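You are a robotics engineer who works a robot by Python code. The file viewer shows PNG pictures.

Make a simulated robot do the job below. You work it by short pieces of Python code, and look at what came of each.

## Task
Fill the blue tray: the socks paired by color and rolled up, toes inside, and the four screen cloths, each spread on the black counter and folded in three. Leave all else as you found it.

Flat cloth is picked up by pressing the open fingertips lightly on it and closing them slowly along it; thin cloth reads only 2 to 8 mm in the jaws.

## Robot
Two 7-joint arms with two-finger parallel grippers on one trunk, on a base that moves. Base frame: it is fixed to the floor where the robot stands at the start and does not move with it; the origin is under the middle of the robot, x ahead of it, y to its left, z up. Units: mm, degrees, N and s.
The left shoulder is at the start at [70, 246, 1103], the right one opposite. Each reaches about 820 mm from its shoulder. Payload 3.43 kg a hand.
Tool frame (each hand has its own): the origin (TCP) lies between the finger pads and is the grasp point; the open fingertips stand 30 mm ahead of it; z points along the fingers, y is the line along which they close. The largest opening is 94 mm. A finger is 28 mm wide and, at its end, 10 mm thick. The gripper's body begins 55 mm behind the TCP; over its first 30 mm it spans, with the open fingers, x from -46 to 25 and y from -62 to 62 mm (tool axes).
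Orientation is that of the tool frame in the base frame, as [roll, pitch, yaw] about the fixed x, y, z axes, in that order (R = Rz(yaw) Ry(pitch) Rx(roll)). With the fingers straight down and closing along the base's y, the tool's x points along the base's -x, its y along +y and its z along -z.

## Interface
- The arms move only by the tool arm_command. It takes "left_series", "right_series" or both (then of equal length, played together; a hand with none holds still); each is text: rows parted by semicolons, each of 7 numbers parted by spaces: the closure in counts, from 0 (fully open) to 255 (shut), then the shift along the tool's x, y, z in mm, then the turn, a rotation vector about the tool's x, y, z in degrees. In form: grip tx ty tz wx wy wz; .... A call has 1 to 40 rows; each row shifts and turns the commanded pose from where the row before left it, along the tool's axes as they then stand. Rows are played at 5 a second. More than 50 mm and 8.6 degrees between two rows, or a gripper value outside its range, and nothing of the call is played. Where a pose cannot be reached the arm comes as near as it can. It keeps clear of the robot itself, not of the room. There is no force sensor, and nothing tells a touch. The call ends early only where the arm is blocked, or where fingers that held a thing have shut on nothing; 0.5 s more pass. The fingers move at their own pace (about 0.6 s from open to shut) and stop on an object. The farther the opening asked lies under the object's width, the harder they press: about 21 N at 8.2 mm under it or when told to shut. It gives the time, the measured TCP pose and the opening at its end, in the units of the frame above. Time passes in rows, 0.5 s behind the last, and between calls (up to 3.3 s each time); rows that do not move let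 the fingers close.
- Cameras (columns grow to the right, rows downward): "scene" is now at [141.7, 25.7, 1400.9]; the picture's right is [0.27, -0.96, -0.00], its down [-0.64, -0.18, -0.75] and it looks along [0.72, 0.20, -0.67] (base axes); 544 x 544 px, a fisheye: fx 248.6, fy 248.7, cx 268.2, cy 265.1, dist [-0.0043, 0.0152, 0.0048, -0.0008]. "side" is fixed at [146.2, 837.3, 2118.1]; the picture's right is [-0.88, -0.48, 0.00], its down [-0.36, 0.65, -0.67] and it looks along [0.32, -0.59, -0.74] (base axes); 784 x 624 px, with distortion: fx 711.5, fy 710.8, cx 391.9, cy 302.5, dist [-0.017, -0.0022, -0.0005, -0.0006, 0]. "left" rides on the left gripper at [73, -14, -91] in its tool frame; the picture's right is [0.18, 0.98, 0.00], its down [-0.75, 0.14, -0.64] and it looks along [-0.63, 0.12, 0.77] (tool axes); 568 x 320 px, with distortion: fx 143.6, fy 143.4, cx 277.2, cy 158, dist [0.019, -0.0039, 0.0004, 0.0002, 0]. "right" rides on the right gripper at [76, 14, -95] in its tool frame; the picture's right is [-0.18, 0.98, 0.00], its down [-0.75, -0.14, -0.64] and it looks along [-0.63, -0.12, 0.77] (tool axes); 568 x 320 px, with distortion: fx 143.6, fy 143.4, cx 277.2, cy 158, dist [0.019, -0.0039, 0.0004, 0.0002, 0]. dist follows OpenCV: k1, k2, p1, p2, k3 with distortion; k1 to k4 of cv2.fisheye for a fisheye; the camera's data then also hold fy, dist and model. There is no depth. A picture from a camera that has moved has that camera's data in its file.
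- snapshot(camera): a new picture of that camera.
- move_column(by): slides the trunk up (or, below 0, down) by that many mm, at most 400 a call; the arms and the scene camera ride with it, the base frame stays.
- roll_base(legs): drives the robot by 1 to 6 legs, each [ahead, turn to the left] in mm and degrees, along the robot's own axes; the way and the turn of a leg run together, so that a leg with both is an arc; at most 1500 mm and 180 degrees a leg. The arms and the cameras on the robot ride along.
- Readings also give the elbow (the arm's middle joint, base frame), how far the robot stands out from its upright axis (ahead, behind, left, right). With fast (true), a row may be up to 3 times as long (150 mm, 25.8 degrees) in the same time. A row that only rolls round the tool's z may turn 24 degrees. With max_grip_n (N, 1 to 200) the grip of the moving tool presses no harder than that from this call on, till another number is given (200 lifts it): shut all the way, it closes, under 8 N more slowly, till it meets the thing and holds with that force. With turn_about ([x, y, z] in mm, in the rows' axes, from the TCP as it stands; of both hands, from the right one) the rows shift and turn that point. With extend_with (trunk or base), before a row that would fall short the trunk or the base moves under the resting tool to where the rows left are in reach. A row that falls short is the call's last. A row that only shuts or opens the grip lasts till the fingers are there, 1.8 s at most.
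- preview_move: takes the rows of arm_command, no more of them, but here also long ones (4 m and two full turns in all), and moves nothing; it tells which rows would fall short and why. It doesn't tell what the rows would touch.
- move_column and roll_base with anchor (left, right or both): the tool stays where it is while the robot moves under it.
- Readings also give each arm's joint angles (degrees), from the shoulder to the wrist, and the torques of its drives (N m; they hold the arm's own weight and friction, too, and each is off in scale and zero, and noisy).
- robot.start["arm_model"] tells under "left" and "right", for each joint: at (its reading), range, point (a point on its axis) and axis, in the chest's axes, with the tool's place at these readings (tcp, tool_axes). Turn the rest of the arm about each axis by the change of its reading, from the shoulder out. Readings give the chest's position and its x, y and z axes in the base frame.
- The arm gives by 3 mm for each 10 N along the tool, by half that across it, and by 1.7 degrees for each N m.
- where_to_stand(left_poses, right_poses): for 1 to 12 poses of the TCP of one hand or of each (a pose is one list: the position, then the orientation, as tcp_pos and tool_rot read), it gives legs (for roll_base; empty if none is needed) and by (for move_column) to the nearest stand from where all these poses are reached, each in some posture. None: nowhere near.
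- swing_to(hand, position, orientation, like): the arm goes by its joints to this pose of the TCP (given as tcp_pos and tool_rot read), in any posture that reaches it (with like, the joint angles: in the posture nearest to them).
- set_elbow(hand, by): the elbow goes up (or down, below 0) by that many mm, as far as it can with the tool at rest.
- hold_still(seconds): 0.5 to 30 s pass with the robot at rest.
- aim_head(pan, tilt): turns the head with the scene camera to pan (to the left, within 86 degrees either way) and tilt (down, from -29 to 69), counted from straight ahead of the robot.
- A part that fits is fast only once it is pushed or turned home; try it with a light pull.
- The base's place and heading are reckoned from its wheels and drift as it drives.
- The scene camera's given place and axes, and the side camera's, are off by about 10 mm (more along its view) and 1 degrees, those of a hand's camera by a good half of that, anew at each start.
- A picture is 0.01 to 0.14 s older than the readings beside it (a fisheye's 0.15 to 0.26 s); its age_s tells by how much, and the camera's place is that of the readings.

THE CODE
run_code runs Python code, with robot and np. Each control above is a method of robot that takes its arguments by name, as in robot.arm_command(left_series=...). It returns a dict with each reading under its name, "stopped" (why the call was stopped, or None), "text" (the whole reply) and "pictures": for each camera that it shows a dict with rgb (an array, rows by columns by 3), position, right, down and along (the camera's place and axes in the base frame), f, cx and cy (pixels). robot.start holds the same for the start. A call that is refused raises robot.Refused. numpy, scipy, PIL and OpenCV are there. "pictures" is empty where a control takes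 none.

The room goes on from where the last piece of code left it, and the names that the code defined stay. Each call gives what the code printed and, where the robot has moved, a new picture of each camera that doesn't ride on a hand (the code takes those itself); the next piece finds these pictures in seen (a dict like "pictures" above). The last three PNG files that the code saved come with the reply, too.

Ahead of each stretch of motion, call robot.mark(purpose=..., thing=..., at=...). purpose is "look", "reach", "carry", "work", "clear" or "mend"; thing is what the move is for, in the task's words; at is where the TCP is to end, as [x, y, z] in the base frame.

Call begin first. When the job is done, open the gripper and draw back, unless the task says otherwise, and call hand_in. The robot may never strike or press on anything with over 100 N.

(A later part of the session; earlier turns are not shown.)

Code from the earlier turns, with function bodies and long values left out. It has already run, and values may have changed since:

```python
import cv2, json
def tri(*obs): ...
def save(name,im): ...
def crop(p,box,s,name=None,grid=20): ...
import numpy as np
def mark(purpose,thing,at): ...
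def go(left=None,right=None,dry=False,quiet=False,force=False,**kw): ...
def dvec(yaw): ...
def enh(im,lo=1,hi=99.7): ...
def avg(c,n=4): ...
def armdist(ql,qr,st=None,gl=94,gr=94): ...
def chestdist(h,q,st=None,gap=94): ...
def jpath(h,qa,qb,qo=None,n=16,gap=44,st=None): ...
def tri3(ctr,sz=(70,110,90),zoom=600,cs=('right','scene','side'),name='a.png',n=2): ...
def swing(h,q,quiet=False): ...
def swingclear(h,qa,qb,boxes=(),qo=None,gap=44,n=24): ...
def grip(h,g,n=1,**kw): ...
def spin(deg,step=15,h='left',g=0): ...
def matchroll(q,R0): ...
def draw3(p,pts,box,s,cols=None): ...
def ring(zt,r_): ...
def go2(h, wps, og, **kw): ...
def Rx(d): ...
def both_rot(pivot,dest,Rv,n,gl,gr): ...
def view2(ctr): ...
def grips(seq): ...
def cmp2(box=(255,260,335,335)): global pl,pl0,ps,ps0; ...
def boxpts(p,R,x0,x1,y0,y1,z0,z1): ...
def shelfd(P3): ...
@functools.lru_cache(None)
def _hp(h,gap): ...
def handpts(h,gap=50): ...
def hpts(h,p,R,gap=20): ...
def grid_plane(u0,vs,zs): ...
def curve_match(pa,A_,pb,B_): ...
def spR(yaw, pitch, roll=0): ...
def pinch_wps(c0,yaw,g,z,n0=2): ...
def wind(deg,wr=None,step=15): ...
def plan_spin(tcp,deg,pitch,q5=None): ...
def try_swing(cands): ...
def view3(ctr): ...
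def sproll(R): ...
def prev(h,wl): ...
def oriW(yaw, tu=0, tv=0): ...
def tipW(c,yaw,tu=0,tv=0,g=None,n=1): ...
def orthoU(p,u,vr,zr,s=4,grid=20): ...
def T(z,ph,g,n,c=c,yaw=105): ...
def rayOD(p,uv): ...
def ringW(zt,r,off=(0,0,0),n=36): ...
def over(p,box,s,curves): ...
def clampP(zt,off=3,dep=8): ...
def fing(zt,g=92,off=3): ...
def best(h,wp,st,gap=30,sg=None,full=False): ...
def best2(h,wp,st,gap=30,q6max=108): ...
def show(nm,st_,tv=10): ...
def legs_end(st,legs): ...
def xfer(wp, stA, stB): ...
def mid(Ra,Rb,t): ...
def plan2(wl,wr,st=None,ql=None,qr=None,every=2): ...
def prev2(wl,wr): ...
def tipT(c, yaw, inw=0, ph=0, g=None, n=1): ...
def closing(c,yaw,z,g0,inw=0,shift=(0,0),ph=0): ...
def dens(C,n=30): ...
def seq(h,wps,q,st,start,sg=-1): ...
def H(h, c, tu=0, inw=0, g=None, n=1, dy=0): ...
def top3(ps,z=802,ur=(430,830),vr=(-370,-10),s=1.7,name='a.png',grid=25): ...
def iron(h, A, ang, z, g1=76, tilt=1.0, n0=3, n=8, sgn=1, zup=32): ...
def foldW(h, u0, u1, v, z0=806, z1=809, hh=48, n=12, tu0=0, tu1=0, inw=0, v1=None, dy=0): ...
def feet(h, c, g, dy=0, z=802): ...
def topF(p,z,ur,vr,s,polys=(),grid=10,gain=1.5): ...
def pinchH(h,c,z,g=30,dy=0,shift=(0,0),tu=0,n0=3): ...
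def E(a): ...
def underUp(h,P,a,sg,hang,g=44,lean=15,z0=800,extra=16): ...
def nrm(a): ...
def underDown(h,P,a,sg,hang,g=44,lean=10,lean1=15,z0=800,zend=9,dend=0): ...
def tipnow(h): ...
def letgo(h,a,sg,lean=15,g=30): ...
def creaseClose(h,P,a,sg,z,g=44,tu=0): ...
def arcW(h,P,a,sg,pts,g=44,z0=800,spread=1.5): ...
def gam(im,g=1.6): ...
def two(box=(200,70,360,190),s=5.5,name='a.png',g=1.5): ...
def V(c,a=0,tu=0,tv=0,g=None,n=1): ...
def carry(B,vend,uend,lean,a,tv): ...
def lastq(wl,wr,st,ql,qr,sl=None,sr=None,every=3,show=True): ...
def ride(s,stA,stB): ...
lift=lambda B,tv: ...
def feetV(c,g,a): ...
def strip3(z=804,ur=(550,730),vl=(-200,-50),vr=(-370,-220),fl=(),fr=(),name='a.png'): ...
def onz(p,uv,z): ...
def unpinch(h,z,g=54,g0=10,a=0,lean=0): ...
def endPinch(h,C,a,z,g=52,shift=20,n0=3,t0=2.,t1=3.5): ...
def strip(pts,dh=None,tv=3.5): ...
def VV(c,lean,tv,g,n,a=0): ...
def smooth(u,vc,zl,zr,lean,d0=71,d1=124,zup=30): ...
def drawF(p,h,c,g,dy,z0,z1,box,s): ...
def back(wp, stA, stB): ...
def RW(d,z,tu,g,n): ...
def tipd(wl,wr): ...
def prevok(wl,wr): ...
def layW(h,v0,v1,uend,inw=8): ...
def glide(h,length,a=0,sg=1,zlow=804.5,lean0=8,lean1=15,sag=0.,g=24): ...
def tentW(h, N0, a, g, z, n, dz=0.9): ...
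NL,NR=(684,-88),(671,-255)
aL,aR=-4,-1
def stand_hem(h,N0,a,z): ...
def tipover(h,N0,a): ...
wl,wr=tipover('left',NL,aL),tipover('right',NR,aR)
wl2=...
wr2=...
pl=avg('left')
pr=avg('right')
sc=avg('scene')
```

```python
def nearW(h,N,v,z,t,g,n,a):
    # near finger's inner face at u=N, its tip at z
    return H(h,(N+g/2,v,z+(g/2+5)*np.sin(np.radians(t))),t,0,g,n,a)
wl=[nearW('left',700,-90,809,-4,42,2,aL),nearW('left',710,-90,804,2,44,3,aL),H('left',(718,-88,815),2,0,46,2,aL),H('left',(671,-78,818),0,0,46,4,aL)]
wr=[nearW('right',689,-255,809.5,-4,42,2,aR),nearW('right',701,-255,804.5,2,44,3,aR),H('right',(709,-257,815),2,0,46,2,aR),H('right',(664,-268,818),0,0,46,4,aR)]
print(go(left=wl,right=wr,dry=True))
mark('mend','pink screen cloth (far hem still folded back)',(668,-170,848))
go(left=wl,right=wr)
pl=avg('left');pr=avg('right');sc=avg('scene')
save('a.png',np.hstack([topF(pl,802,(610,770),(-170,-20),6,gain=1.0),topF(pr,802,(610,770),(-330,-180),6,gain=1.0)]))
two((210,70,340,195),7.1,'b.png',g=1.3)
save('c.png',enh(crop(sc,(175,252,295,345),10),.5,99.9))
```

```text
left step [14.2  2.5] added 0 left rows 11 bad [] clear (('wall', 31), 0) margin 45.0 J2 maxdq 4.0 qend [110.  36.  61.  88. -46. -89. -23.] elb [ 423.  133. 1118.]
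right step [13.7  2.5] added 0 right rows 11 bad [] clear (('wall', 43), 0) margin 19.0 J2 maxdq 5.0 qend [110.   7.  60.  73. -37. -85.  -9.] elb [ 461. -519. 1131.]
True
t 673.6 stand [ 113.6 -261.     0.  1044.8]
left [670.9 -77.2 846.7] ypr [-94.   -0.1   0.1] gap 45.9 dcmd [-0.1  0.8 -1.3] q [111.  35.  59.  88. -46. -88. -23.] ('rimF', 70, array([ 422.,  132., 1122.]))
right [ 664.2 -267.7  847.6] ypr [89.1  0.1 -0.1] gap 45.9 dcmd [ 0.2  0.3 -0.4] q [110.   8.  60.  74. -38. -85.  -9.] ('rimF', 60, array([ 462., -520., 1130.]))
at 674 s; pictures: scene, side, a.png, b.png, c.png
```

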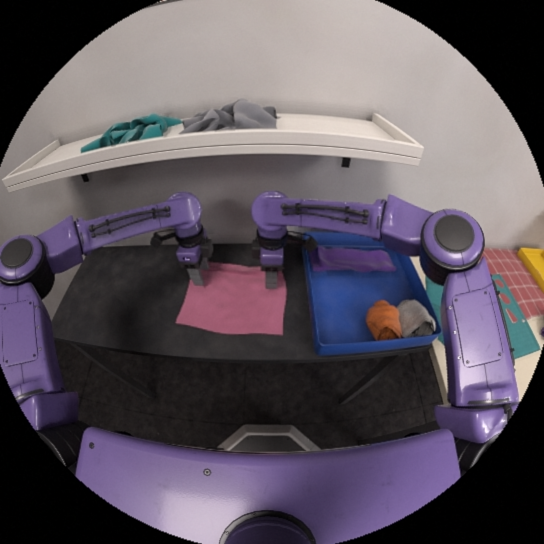

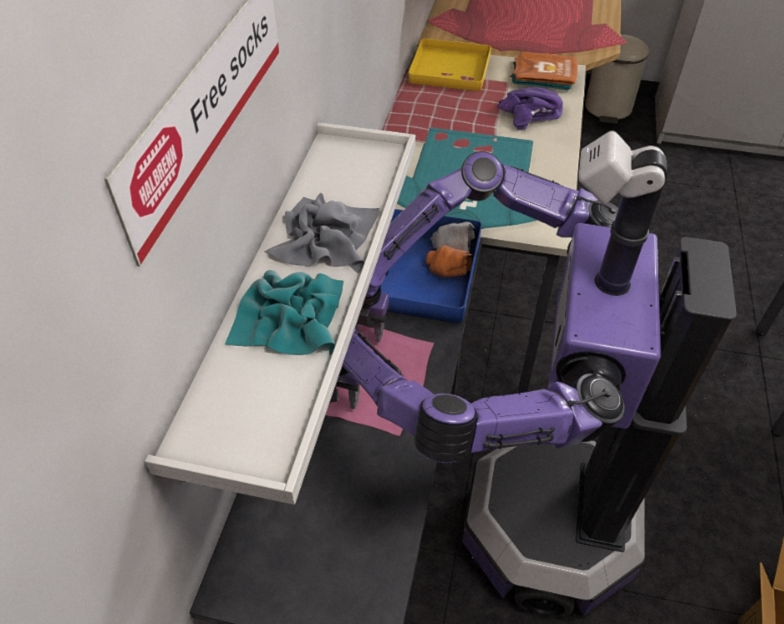

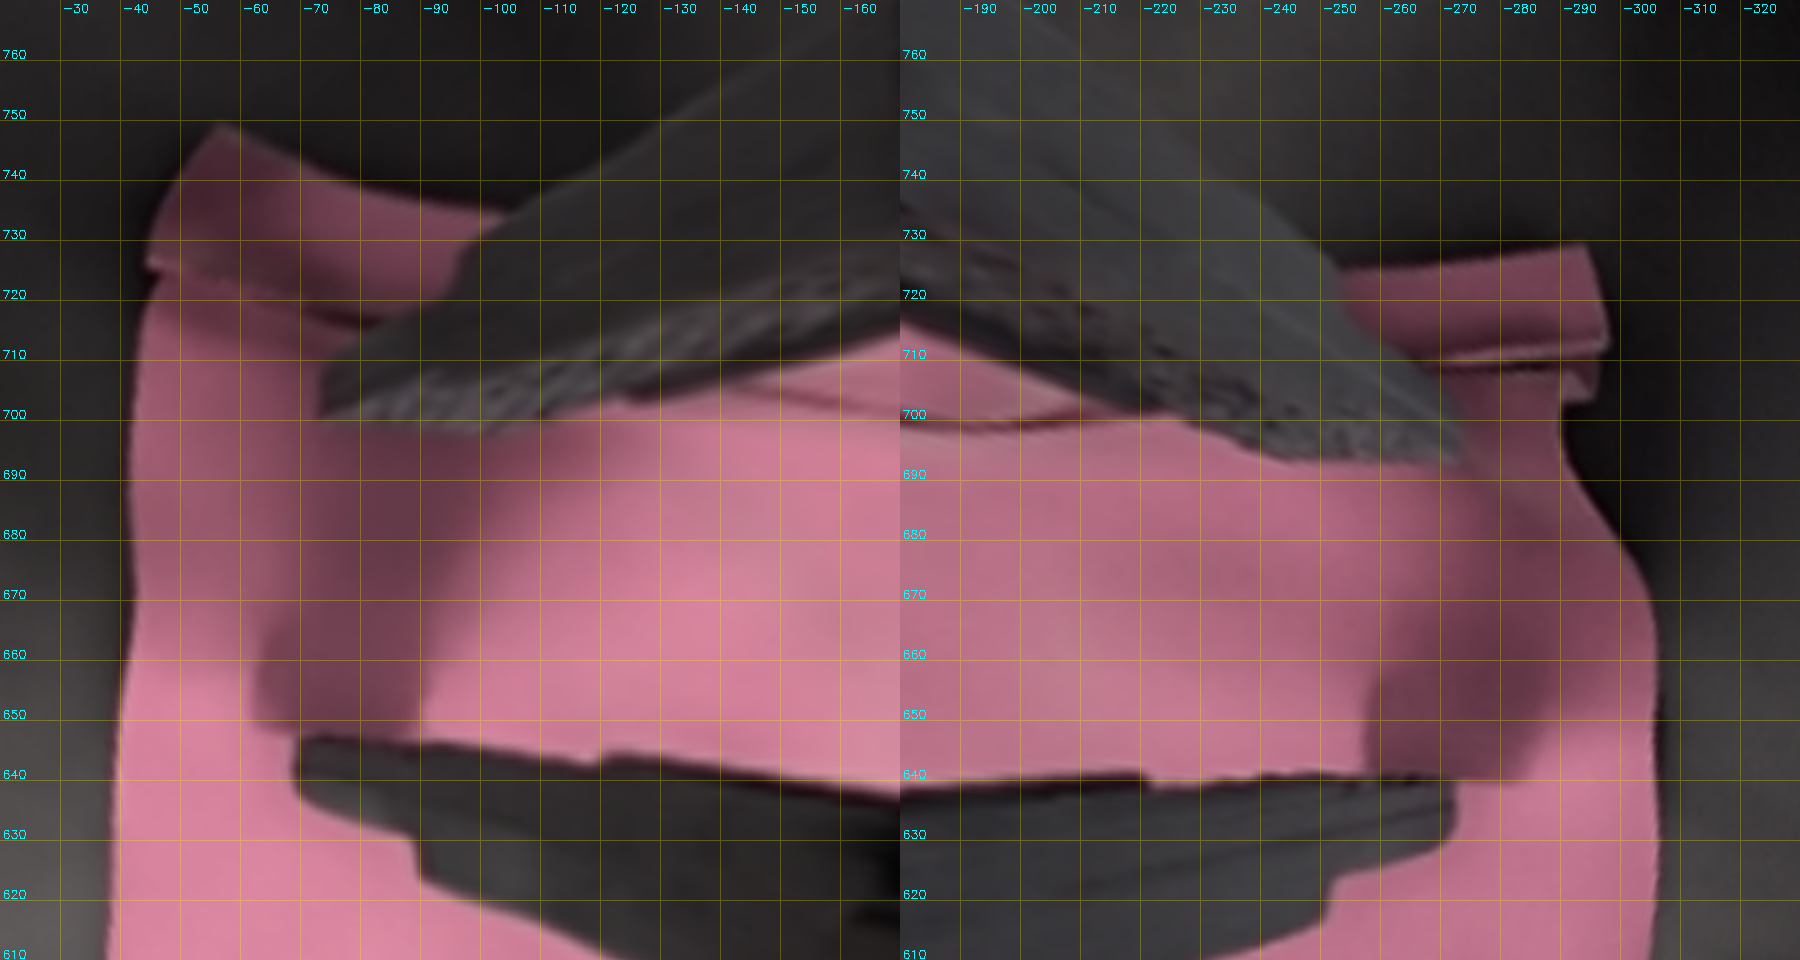

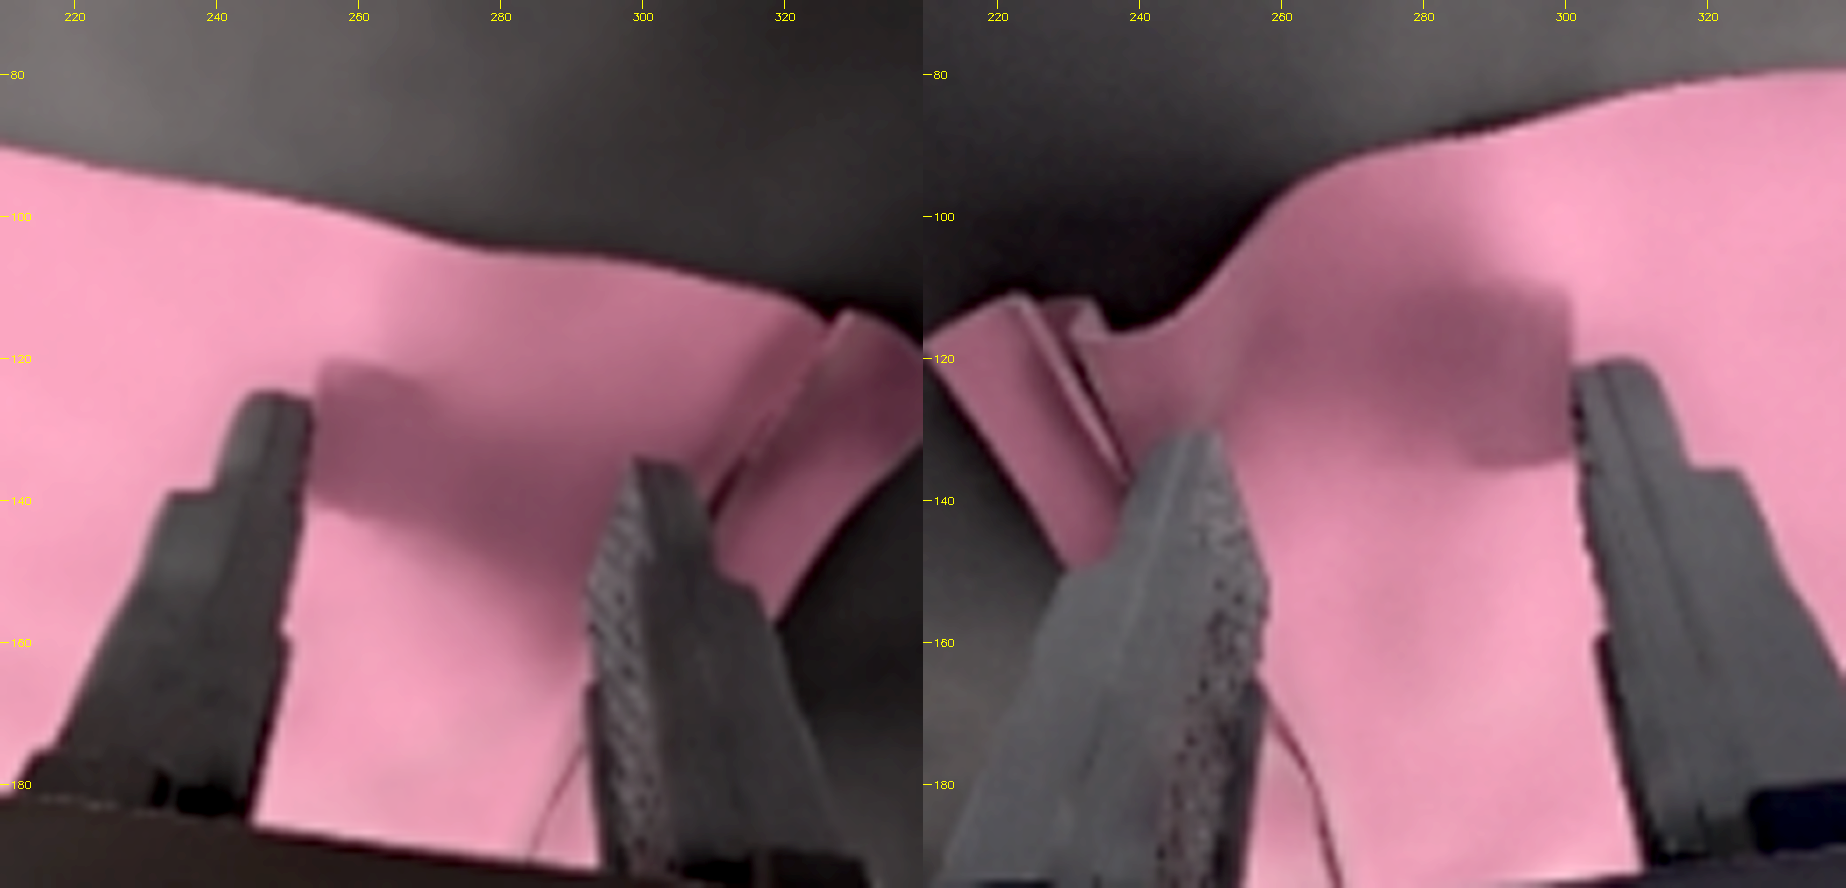

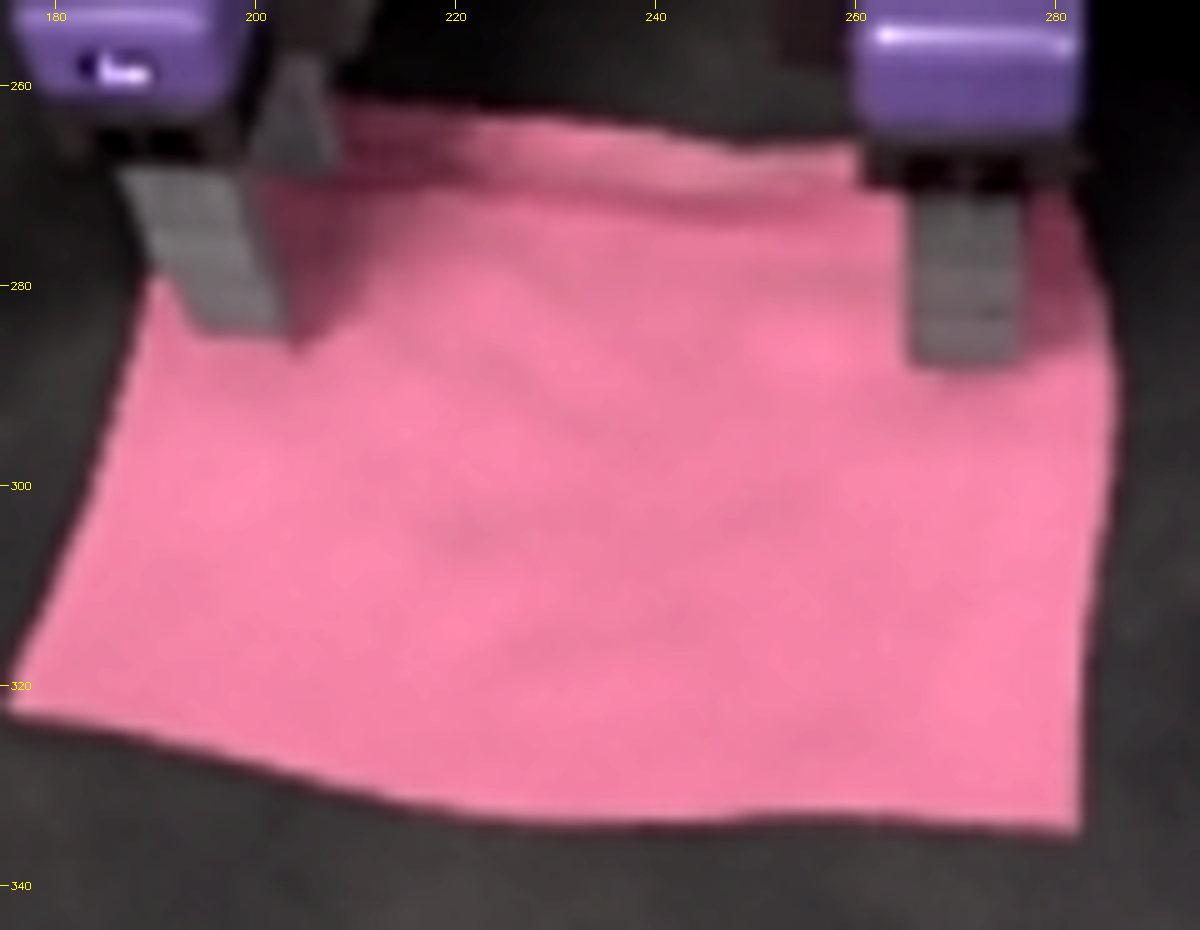

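```python
pl=avg('left',12);pr=avg('right',12)
def zoomL(p,box,s):
    x0,y0,x1,y1=box; im=p['rgb'][y0:y1,x0:x1].astype(np.float32)
    im=cv2.resize(im,None,fx=s,fy=s,interpolation=cv2.INTER_LANCZOS4); g=im[...,0]
    lo,hi=np.percentile(g,25),np.percentile(g,99.5); return np.repeat(np.clip((g-lo*.6)/(hi-lo*.6)*255,0,255).astype(np.uint8)[...,None],3,2)
save('a.png',np.hstack([zoomL(pl,(303,103,358,160),17),zoomL(pr,(200,103,255,160),17)]))
for nm,uv in(('nl',(175.7,322.5)),('nm',(235,333.8)),('nr',(282.5,334.5)),('fm',(235,264.3)),('fm2',(250,266.3))): print(nm,onz(sc,uv,801).round(),onz(sc,uv,810).round())
```

```text
nl [531. -30. 801.] [526. -34. 810.]
nm [ 508. -183.  801.] [ 504. -185.  810.]
nr [ 508. -294.  801.] [ 504. -294.  810.]
fm [ 728. -163.  801.] [ 720. -165.  810.]
fm2 [ 721. -207.  801.] [ 713. -208.  810.]
at 674 s; pictures: a.png
```

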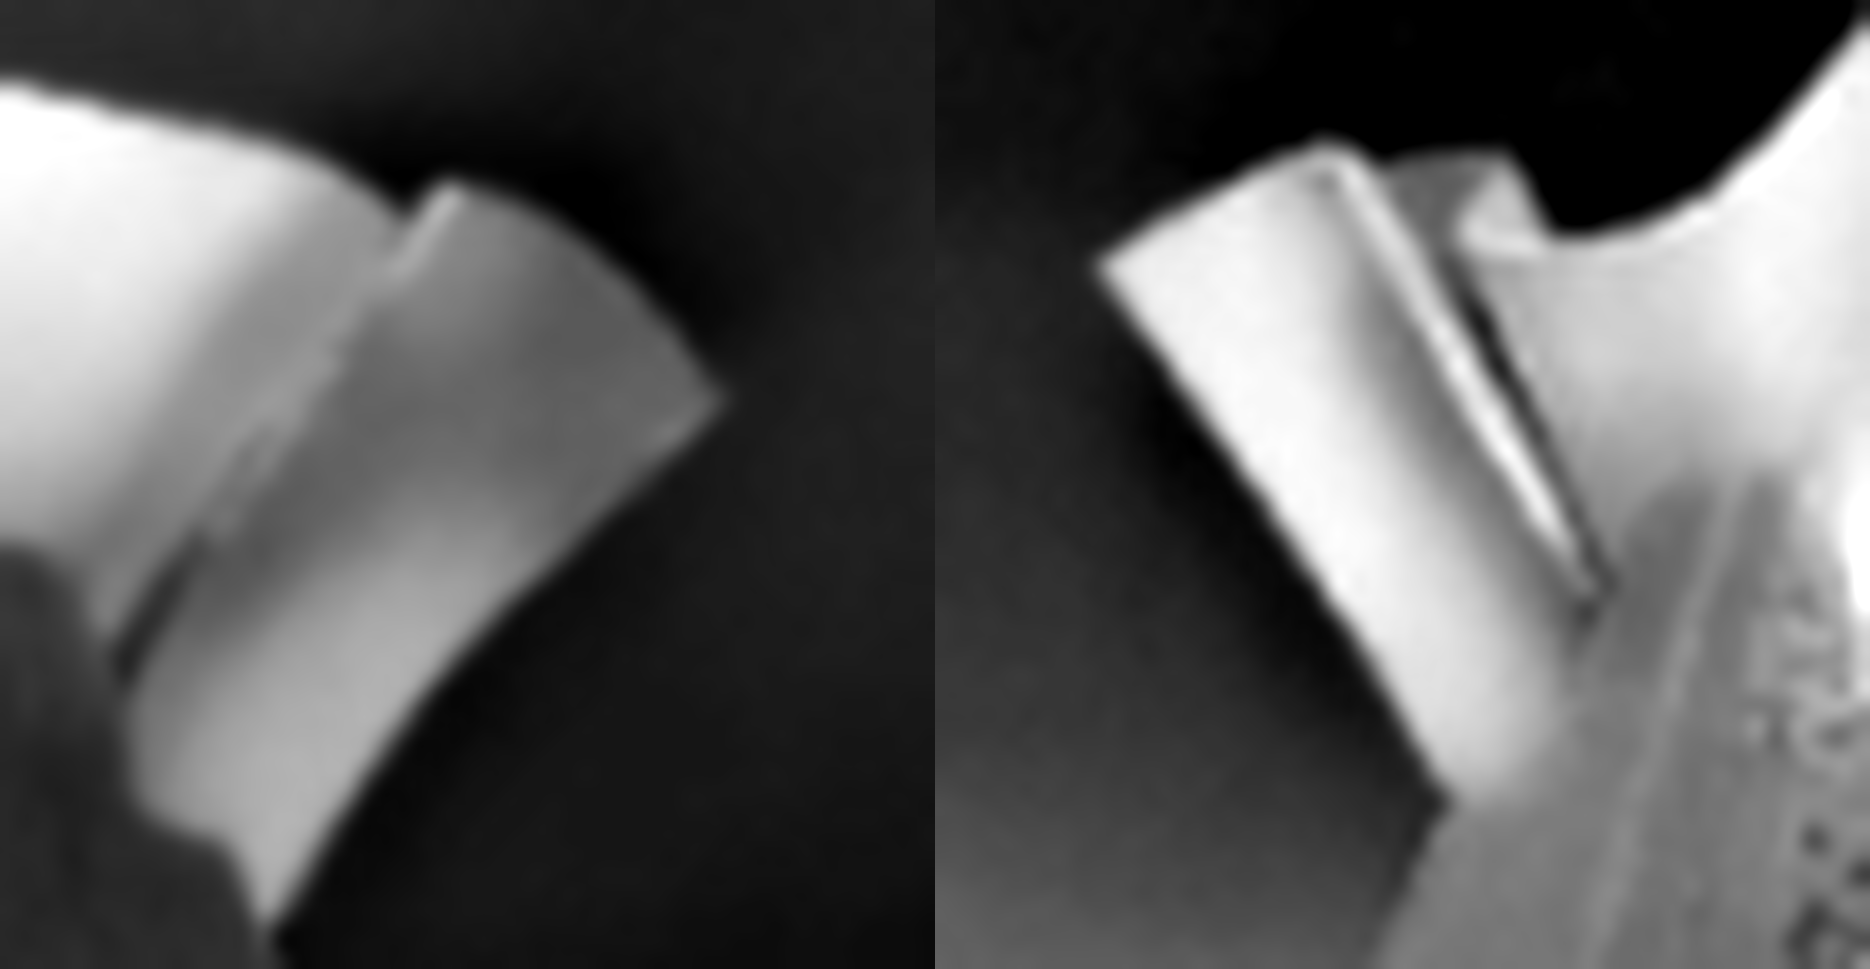

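```python
def sweepW(h,N,v,a,z,dz=2.8,g0=14,g1=88,n0=3):
    def W(g,zz,n):
        t=np.degrees(np.arcsin(dz/(g+10))); c=np.array([N,v])+E(a)*g/2
        return H(h,(*c,zz+dz/2+5*np.sin(np.radians(t))*.6),t,0,g,n,a)
    return [W(g0,z+7,n0),W(g0,z,2),W(g0,z,1),W(28,z,3),W(55,z,5),W(g1,z,5)]
wl,wr=sweepW('left',674,-76,-3,799.0),sweepW('right',668,-267,-1,799.7)
print(go(left=wl,right=wr,dry=True))
mark('work','pink screen cloth (smooth the far hem out)',(715,-170,830))
go(left=wl,right=wr)
pl=avg('left');pr=avg('right');sc=avg('scene')
save('a.png',np.hstack([topF(pl,802,(640,800),(-170,-20),6,gain=1.0),topF(pr,802,(640,800),(-330,-180),6,gain=1.0)]))
two((200,70,370,195),5.5,'b.png',g=1.3)
save('c.png',enh(crop(sc,(175,245,295,345),10),.5,99.9))
```

```text
left step [4.9 2.3] added 0 left rows 19 bad [] clear (('wall', 50), 18) margin 51.0 J2 maxdq 4.0 qend [109.  28.  56.  75. -43. -83. -31.] elb [ 442.   98. 1115.]
right step [4.9 2.2] added 0 right rows 19 bad [] clear (('trayL', 56), 4) margin 27.0 J2 maxdq 3.0 qend [101.   4.  65.  58. -42. -89. -13.] elb [ 471. -498. 1090.]
True
t 678.0 stand [ 112.7 -261.1    0.  1044.1]
left [716.6 -77.5 831.6] ypr [-93.   -0.    1.4] gap 88.3 dcmd [-0.5  0.8  1.1] q [107.  29.  60.  74. -45. -86. -29.] ('wall', 51, array([ 441.,  103., 1106.]))
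right [ 709.7 -267.3  832.4] ypr [88.9  0.2 -1.3] gap 88.3 dcmd [-1.4  0.5  1.2] q [104.   2.  61.  58. -38. -87. -15.] ('wall', 59, array([ 468., -493., 1099.]))
at 678 s; pictures: scene, side, a.png, b.png, c.png
```

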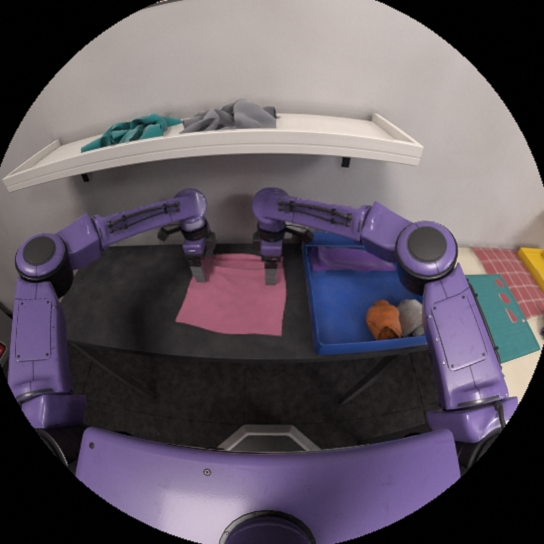

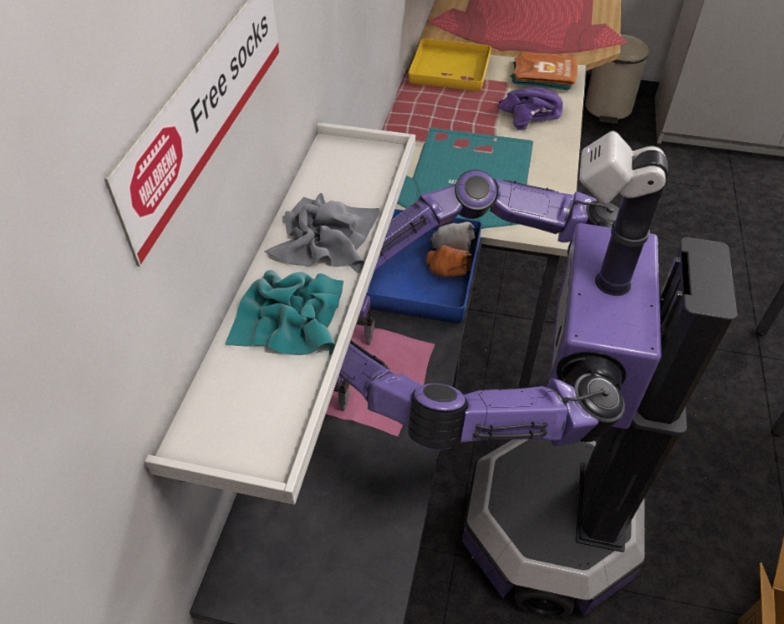

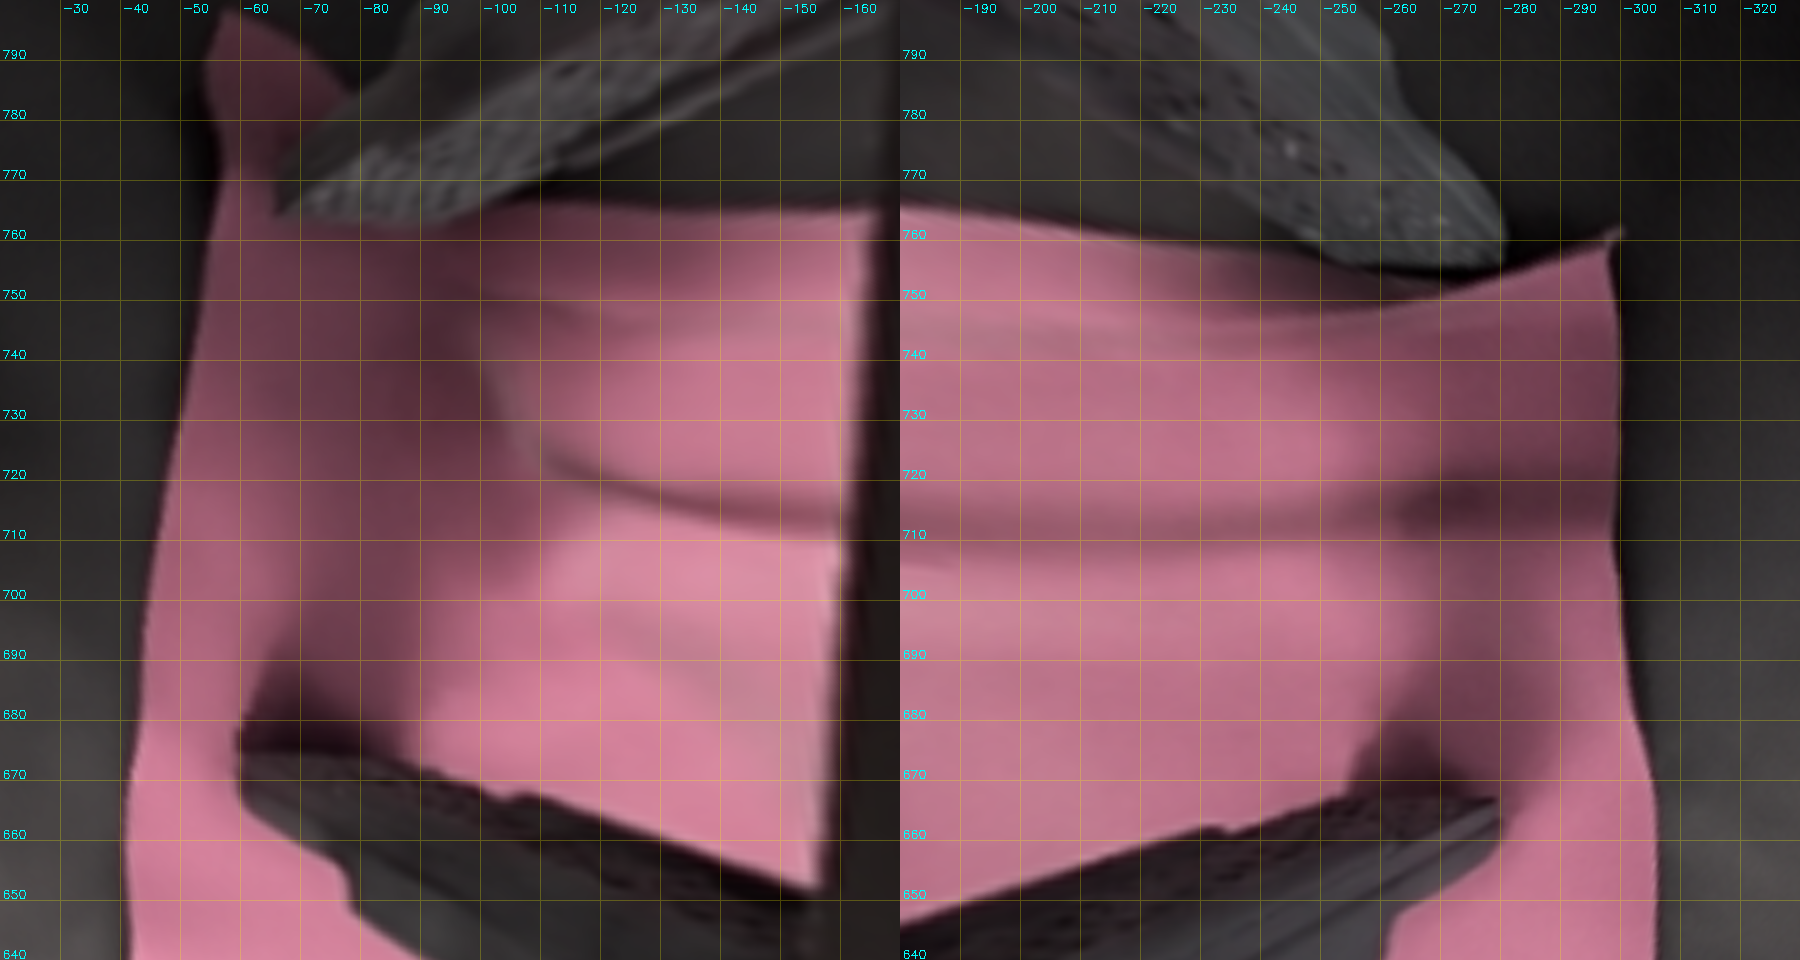

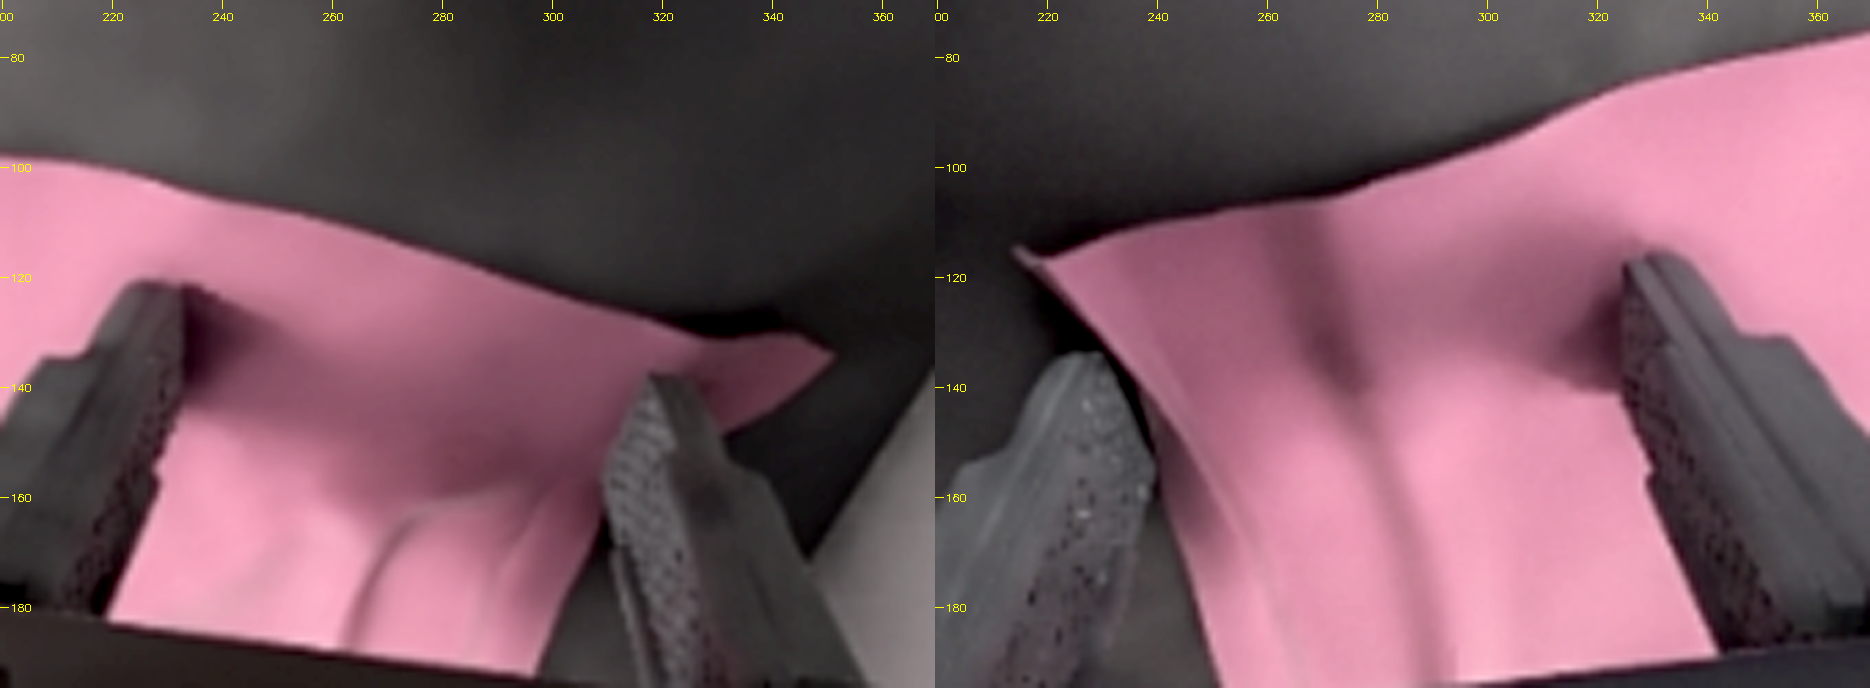

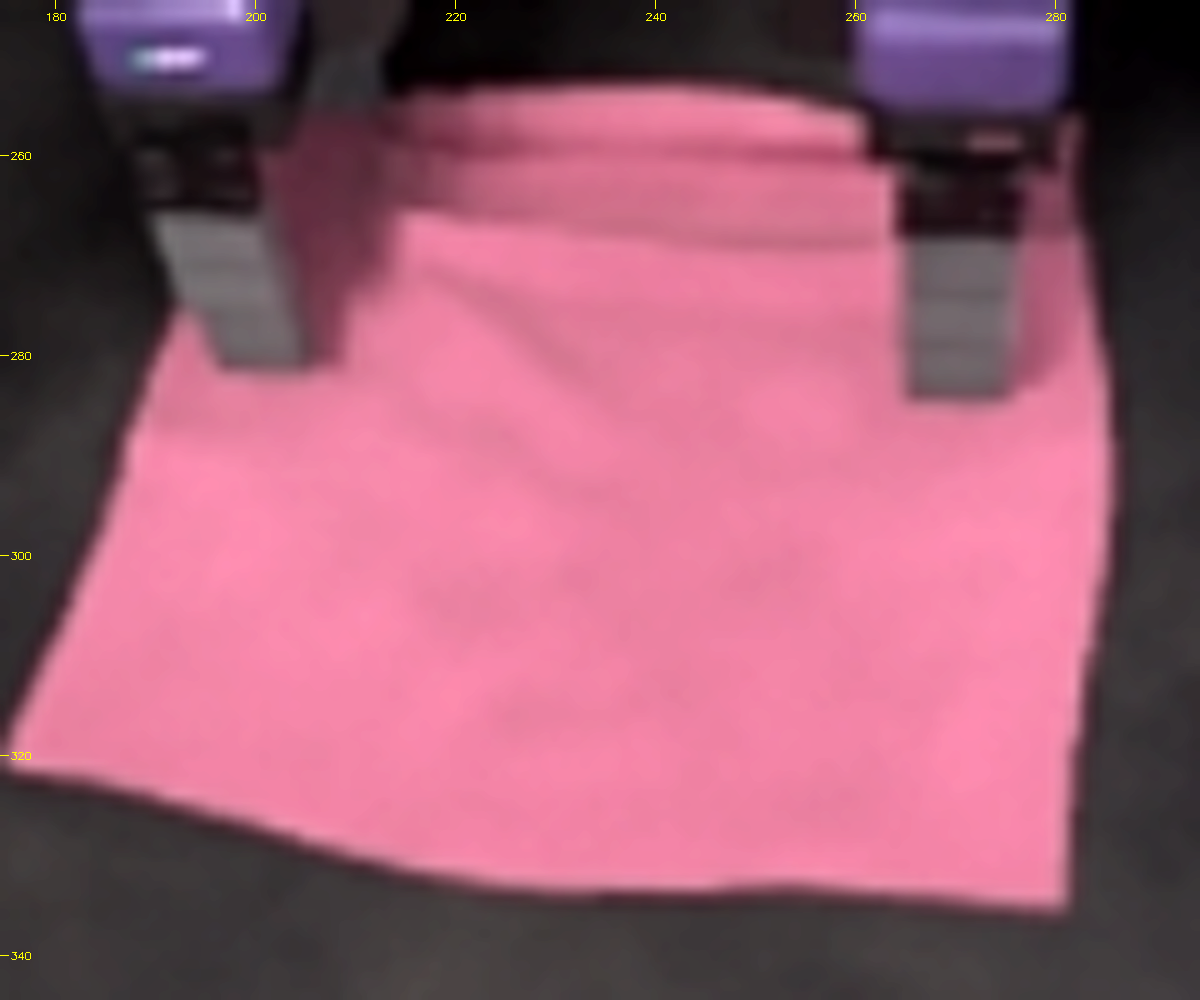

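```python
sc=avg('scene',8)
save('c.png',enh(crop(sc,(195,243,295,280),18),.5,99.9))
print(tri((pr,(214,114)),(sc,(282.5,256))))
for z in (801,810,820): print(z,onz(sc,(243,252.7),z).round(),onz(sc,(243,259.7),z).round(),onz(sc,(258,254.5),z).round(),onz(sc,(258,260.3),z).round(),'|',onz(pr,(251,190),z).round(),onz(pr,(243,165),z).round(),onz(pr,(265,190),z).round())
save('b.png',zoomL(pr,(205,100,295,195),10))
```

```text
(array([ 762.2, -300.8,  800.7]), [0.1, 0.1])
801 [ 775. -183.  801.] [ 746. -185.  801.] [ 767. -228.  801.] [ 744. -229.  801.] | [ 764. -192.  801.] [ 758. -238.  801.] [ 745. -188.  801.]
810 [ 766. -184.  810.] [ 737. -187.  810.] [ 759. -229.  810.] [ 735. -230.  810.] | [ 759. -203.  810.] [ 754. -245.  810.] [ 741. -199.  810.]
820 [ 756. -186.  820.] [ 728. -188.  820.] [ 749. -230.  820.] [ 726. -230.  820.] | [ 753. -215.  820.] [ 749. -254.  820.] [ 737. -212.  820.]
at 678 s; pictures: c.png, b.png
```

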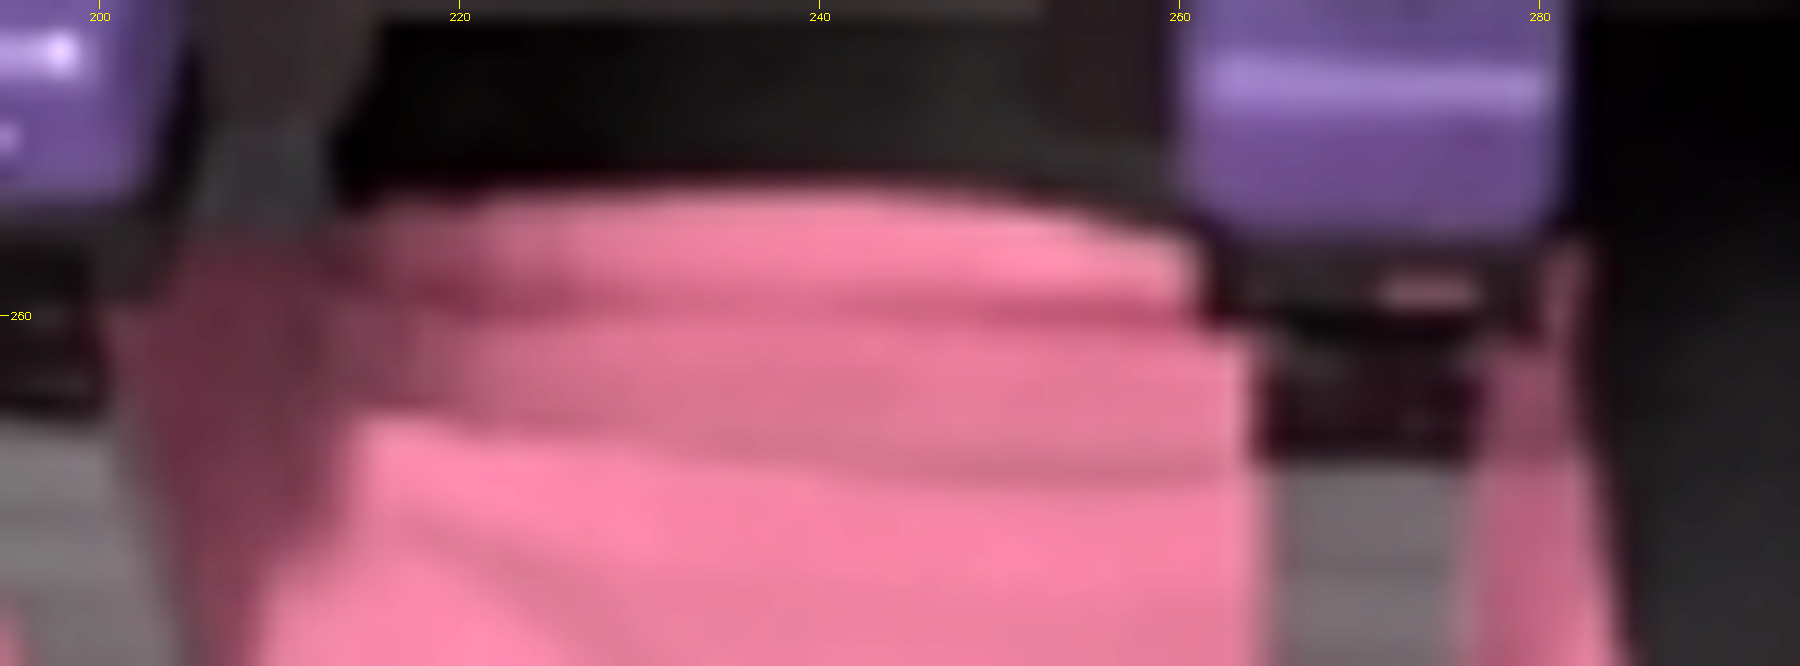

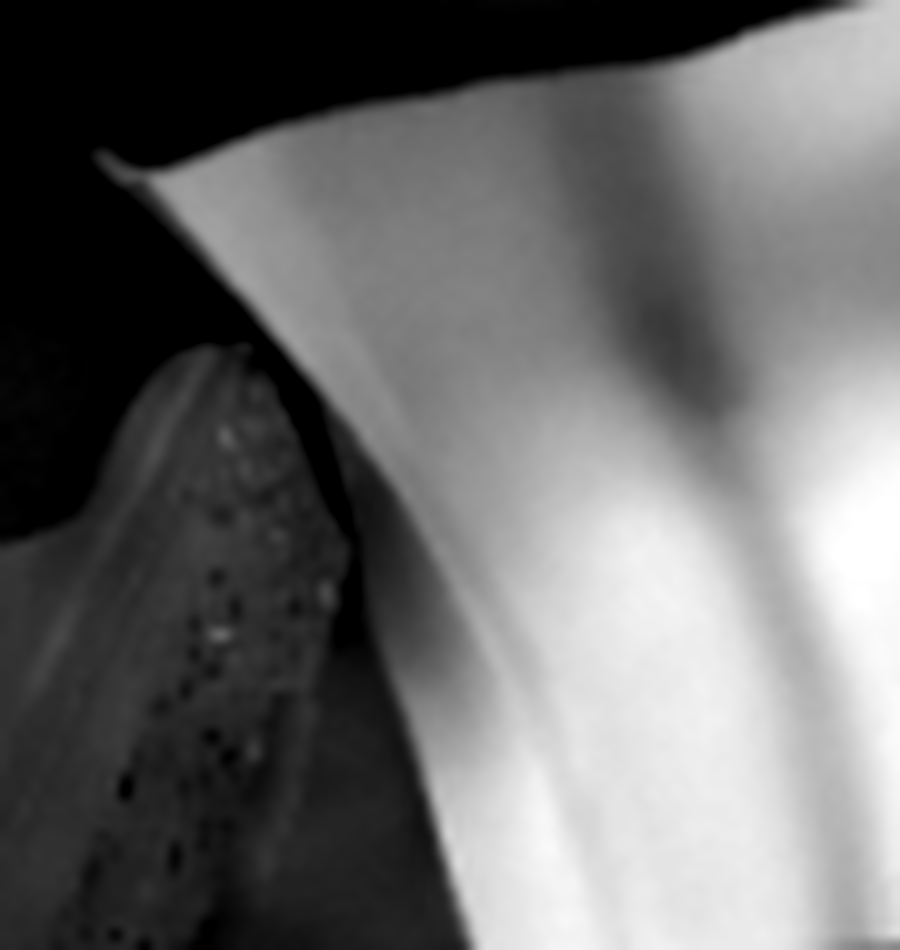

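```python
tl,tr=tipnow('left'),tipnow('right')
wl=[H('left',(tl[0],tl[1],812),1.5,0,88,2,-3),H('left',(712,-80,836),2,0,60,3,-3)]
wr=[H('right',(tr[0]+2,tr[1],814),1.5,0,88,2,-1),H('right',(708,-272,838),2,0,50,3,-1)]
mark('clear','pink screen cloth',(710,-175,867))
go(left=wl,right=wr)
pl0,pr0=pl,pr
pl=avg('left');pr=avg('right');sc=avg('scene',8)
save('a.png',np.hstack([topF(pl,802,(680,810),(-170,-20),6,gain=1.0),topF(pr,802,(680,810),(-330,-180),6,gain=1.0)]))
two((200,60,370,195),5.5,'b.png',g=1.3)
save('c.png',enh(crop(sc,(175,240,295,345),10),.5,99.9))
```

```text
t 679.5 stand [ 113.9 -261.     0.  1044.2]
left [710.8 -78.9 864.2] ypr [-92.8  -0.    2. ] gap 59.7 dcmd [-0.1  1.  -1.8] q [110.  31.  61.  78. -44. -89. -26.] ('rimF', 54, array([ 435.,  111., 1121.]))
right [ 707.6 -272.   867.7] ypr [89.   0.1 -2. ] gap 50.2 dcmd [ 0.7  0.  -0.3] q [108.   4.  62.  61. -36. -90. -13.] ('rimF', 48, array([ 465., -503., 1119.]))
at 680 s; pictures: scene, side, a.png, b.png, c.png
```

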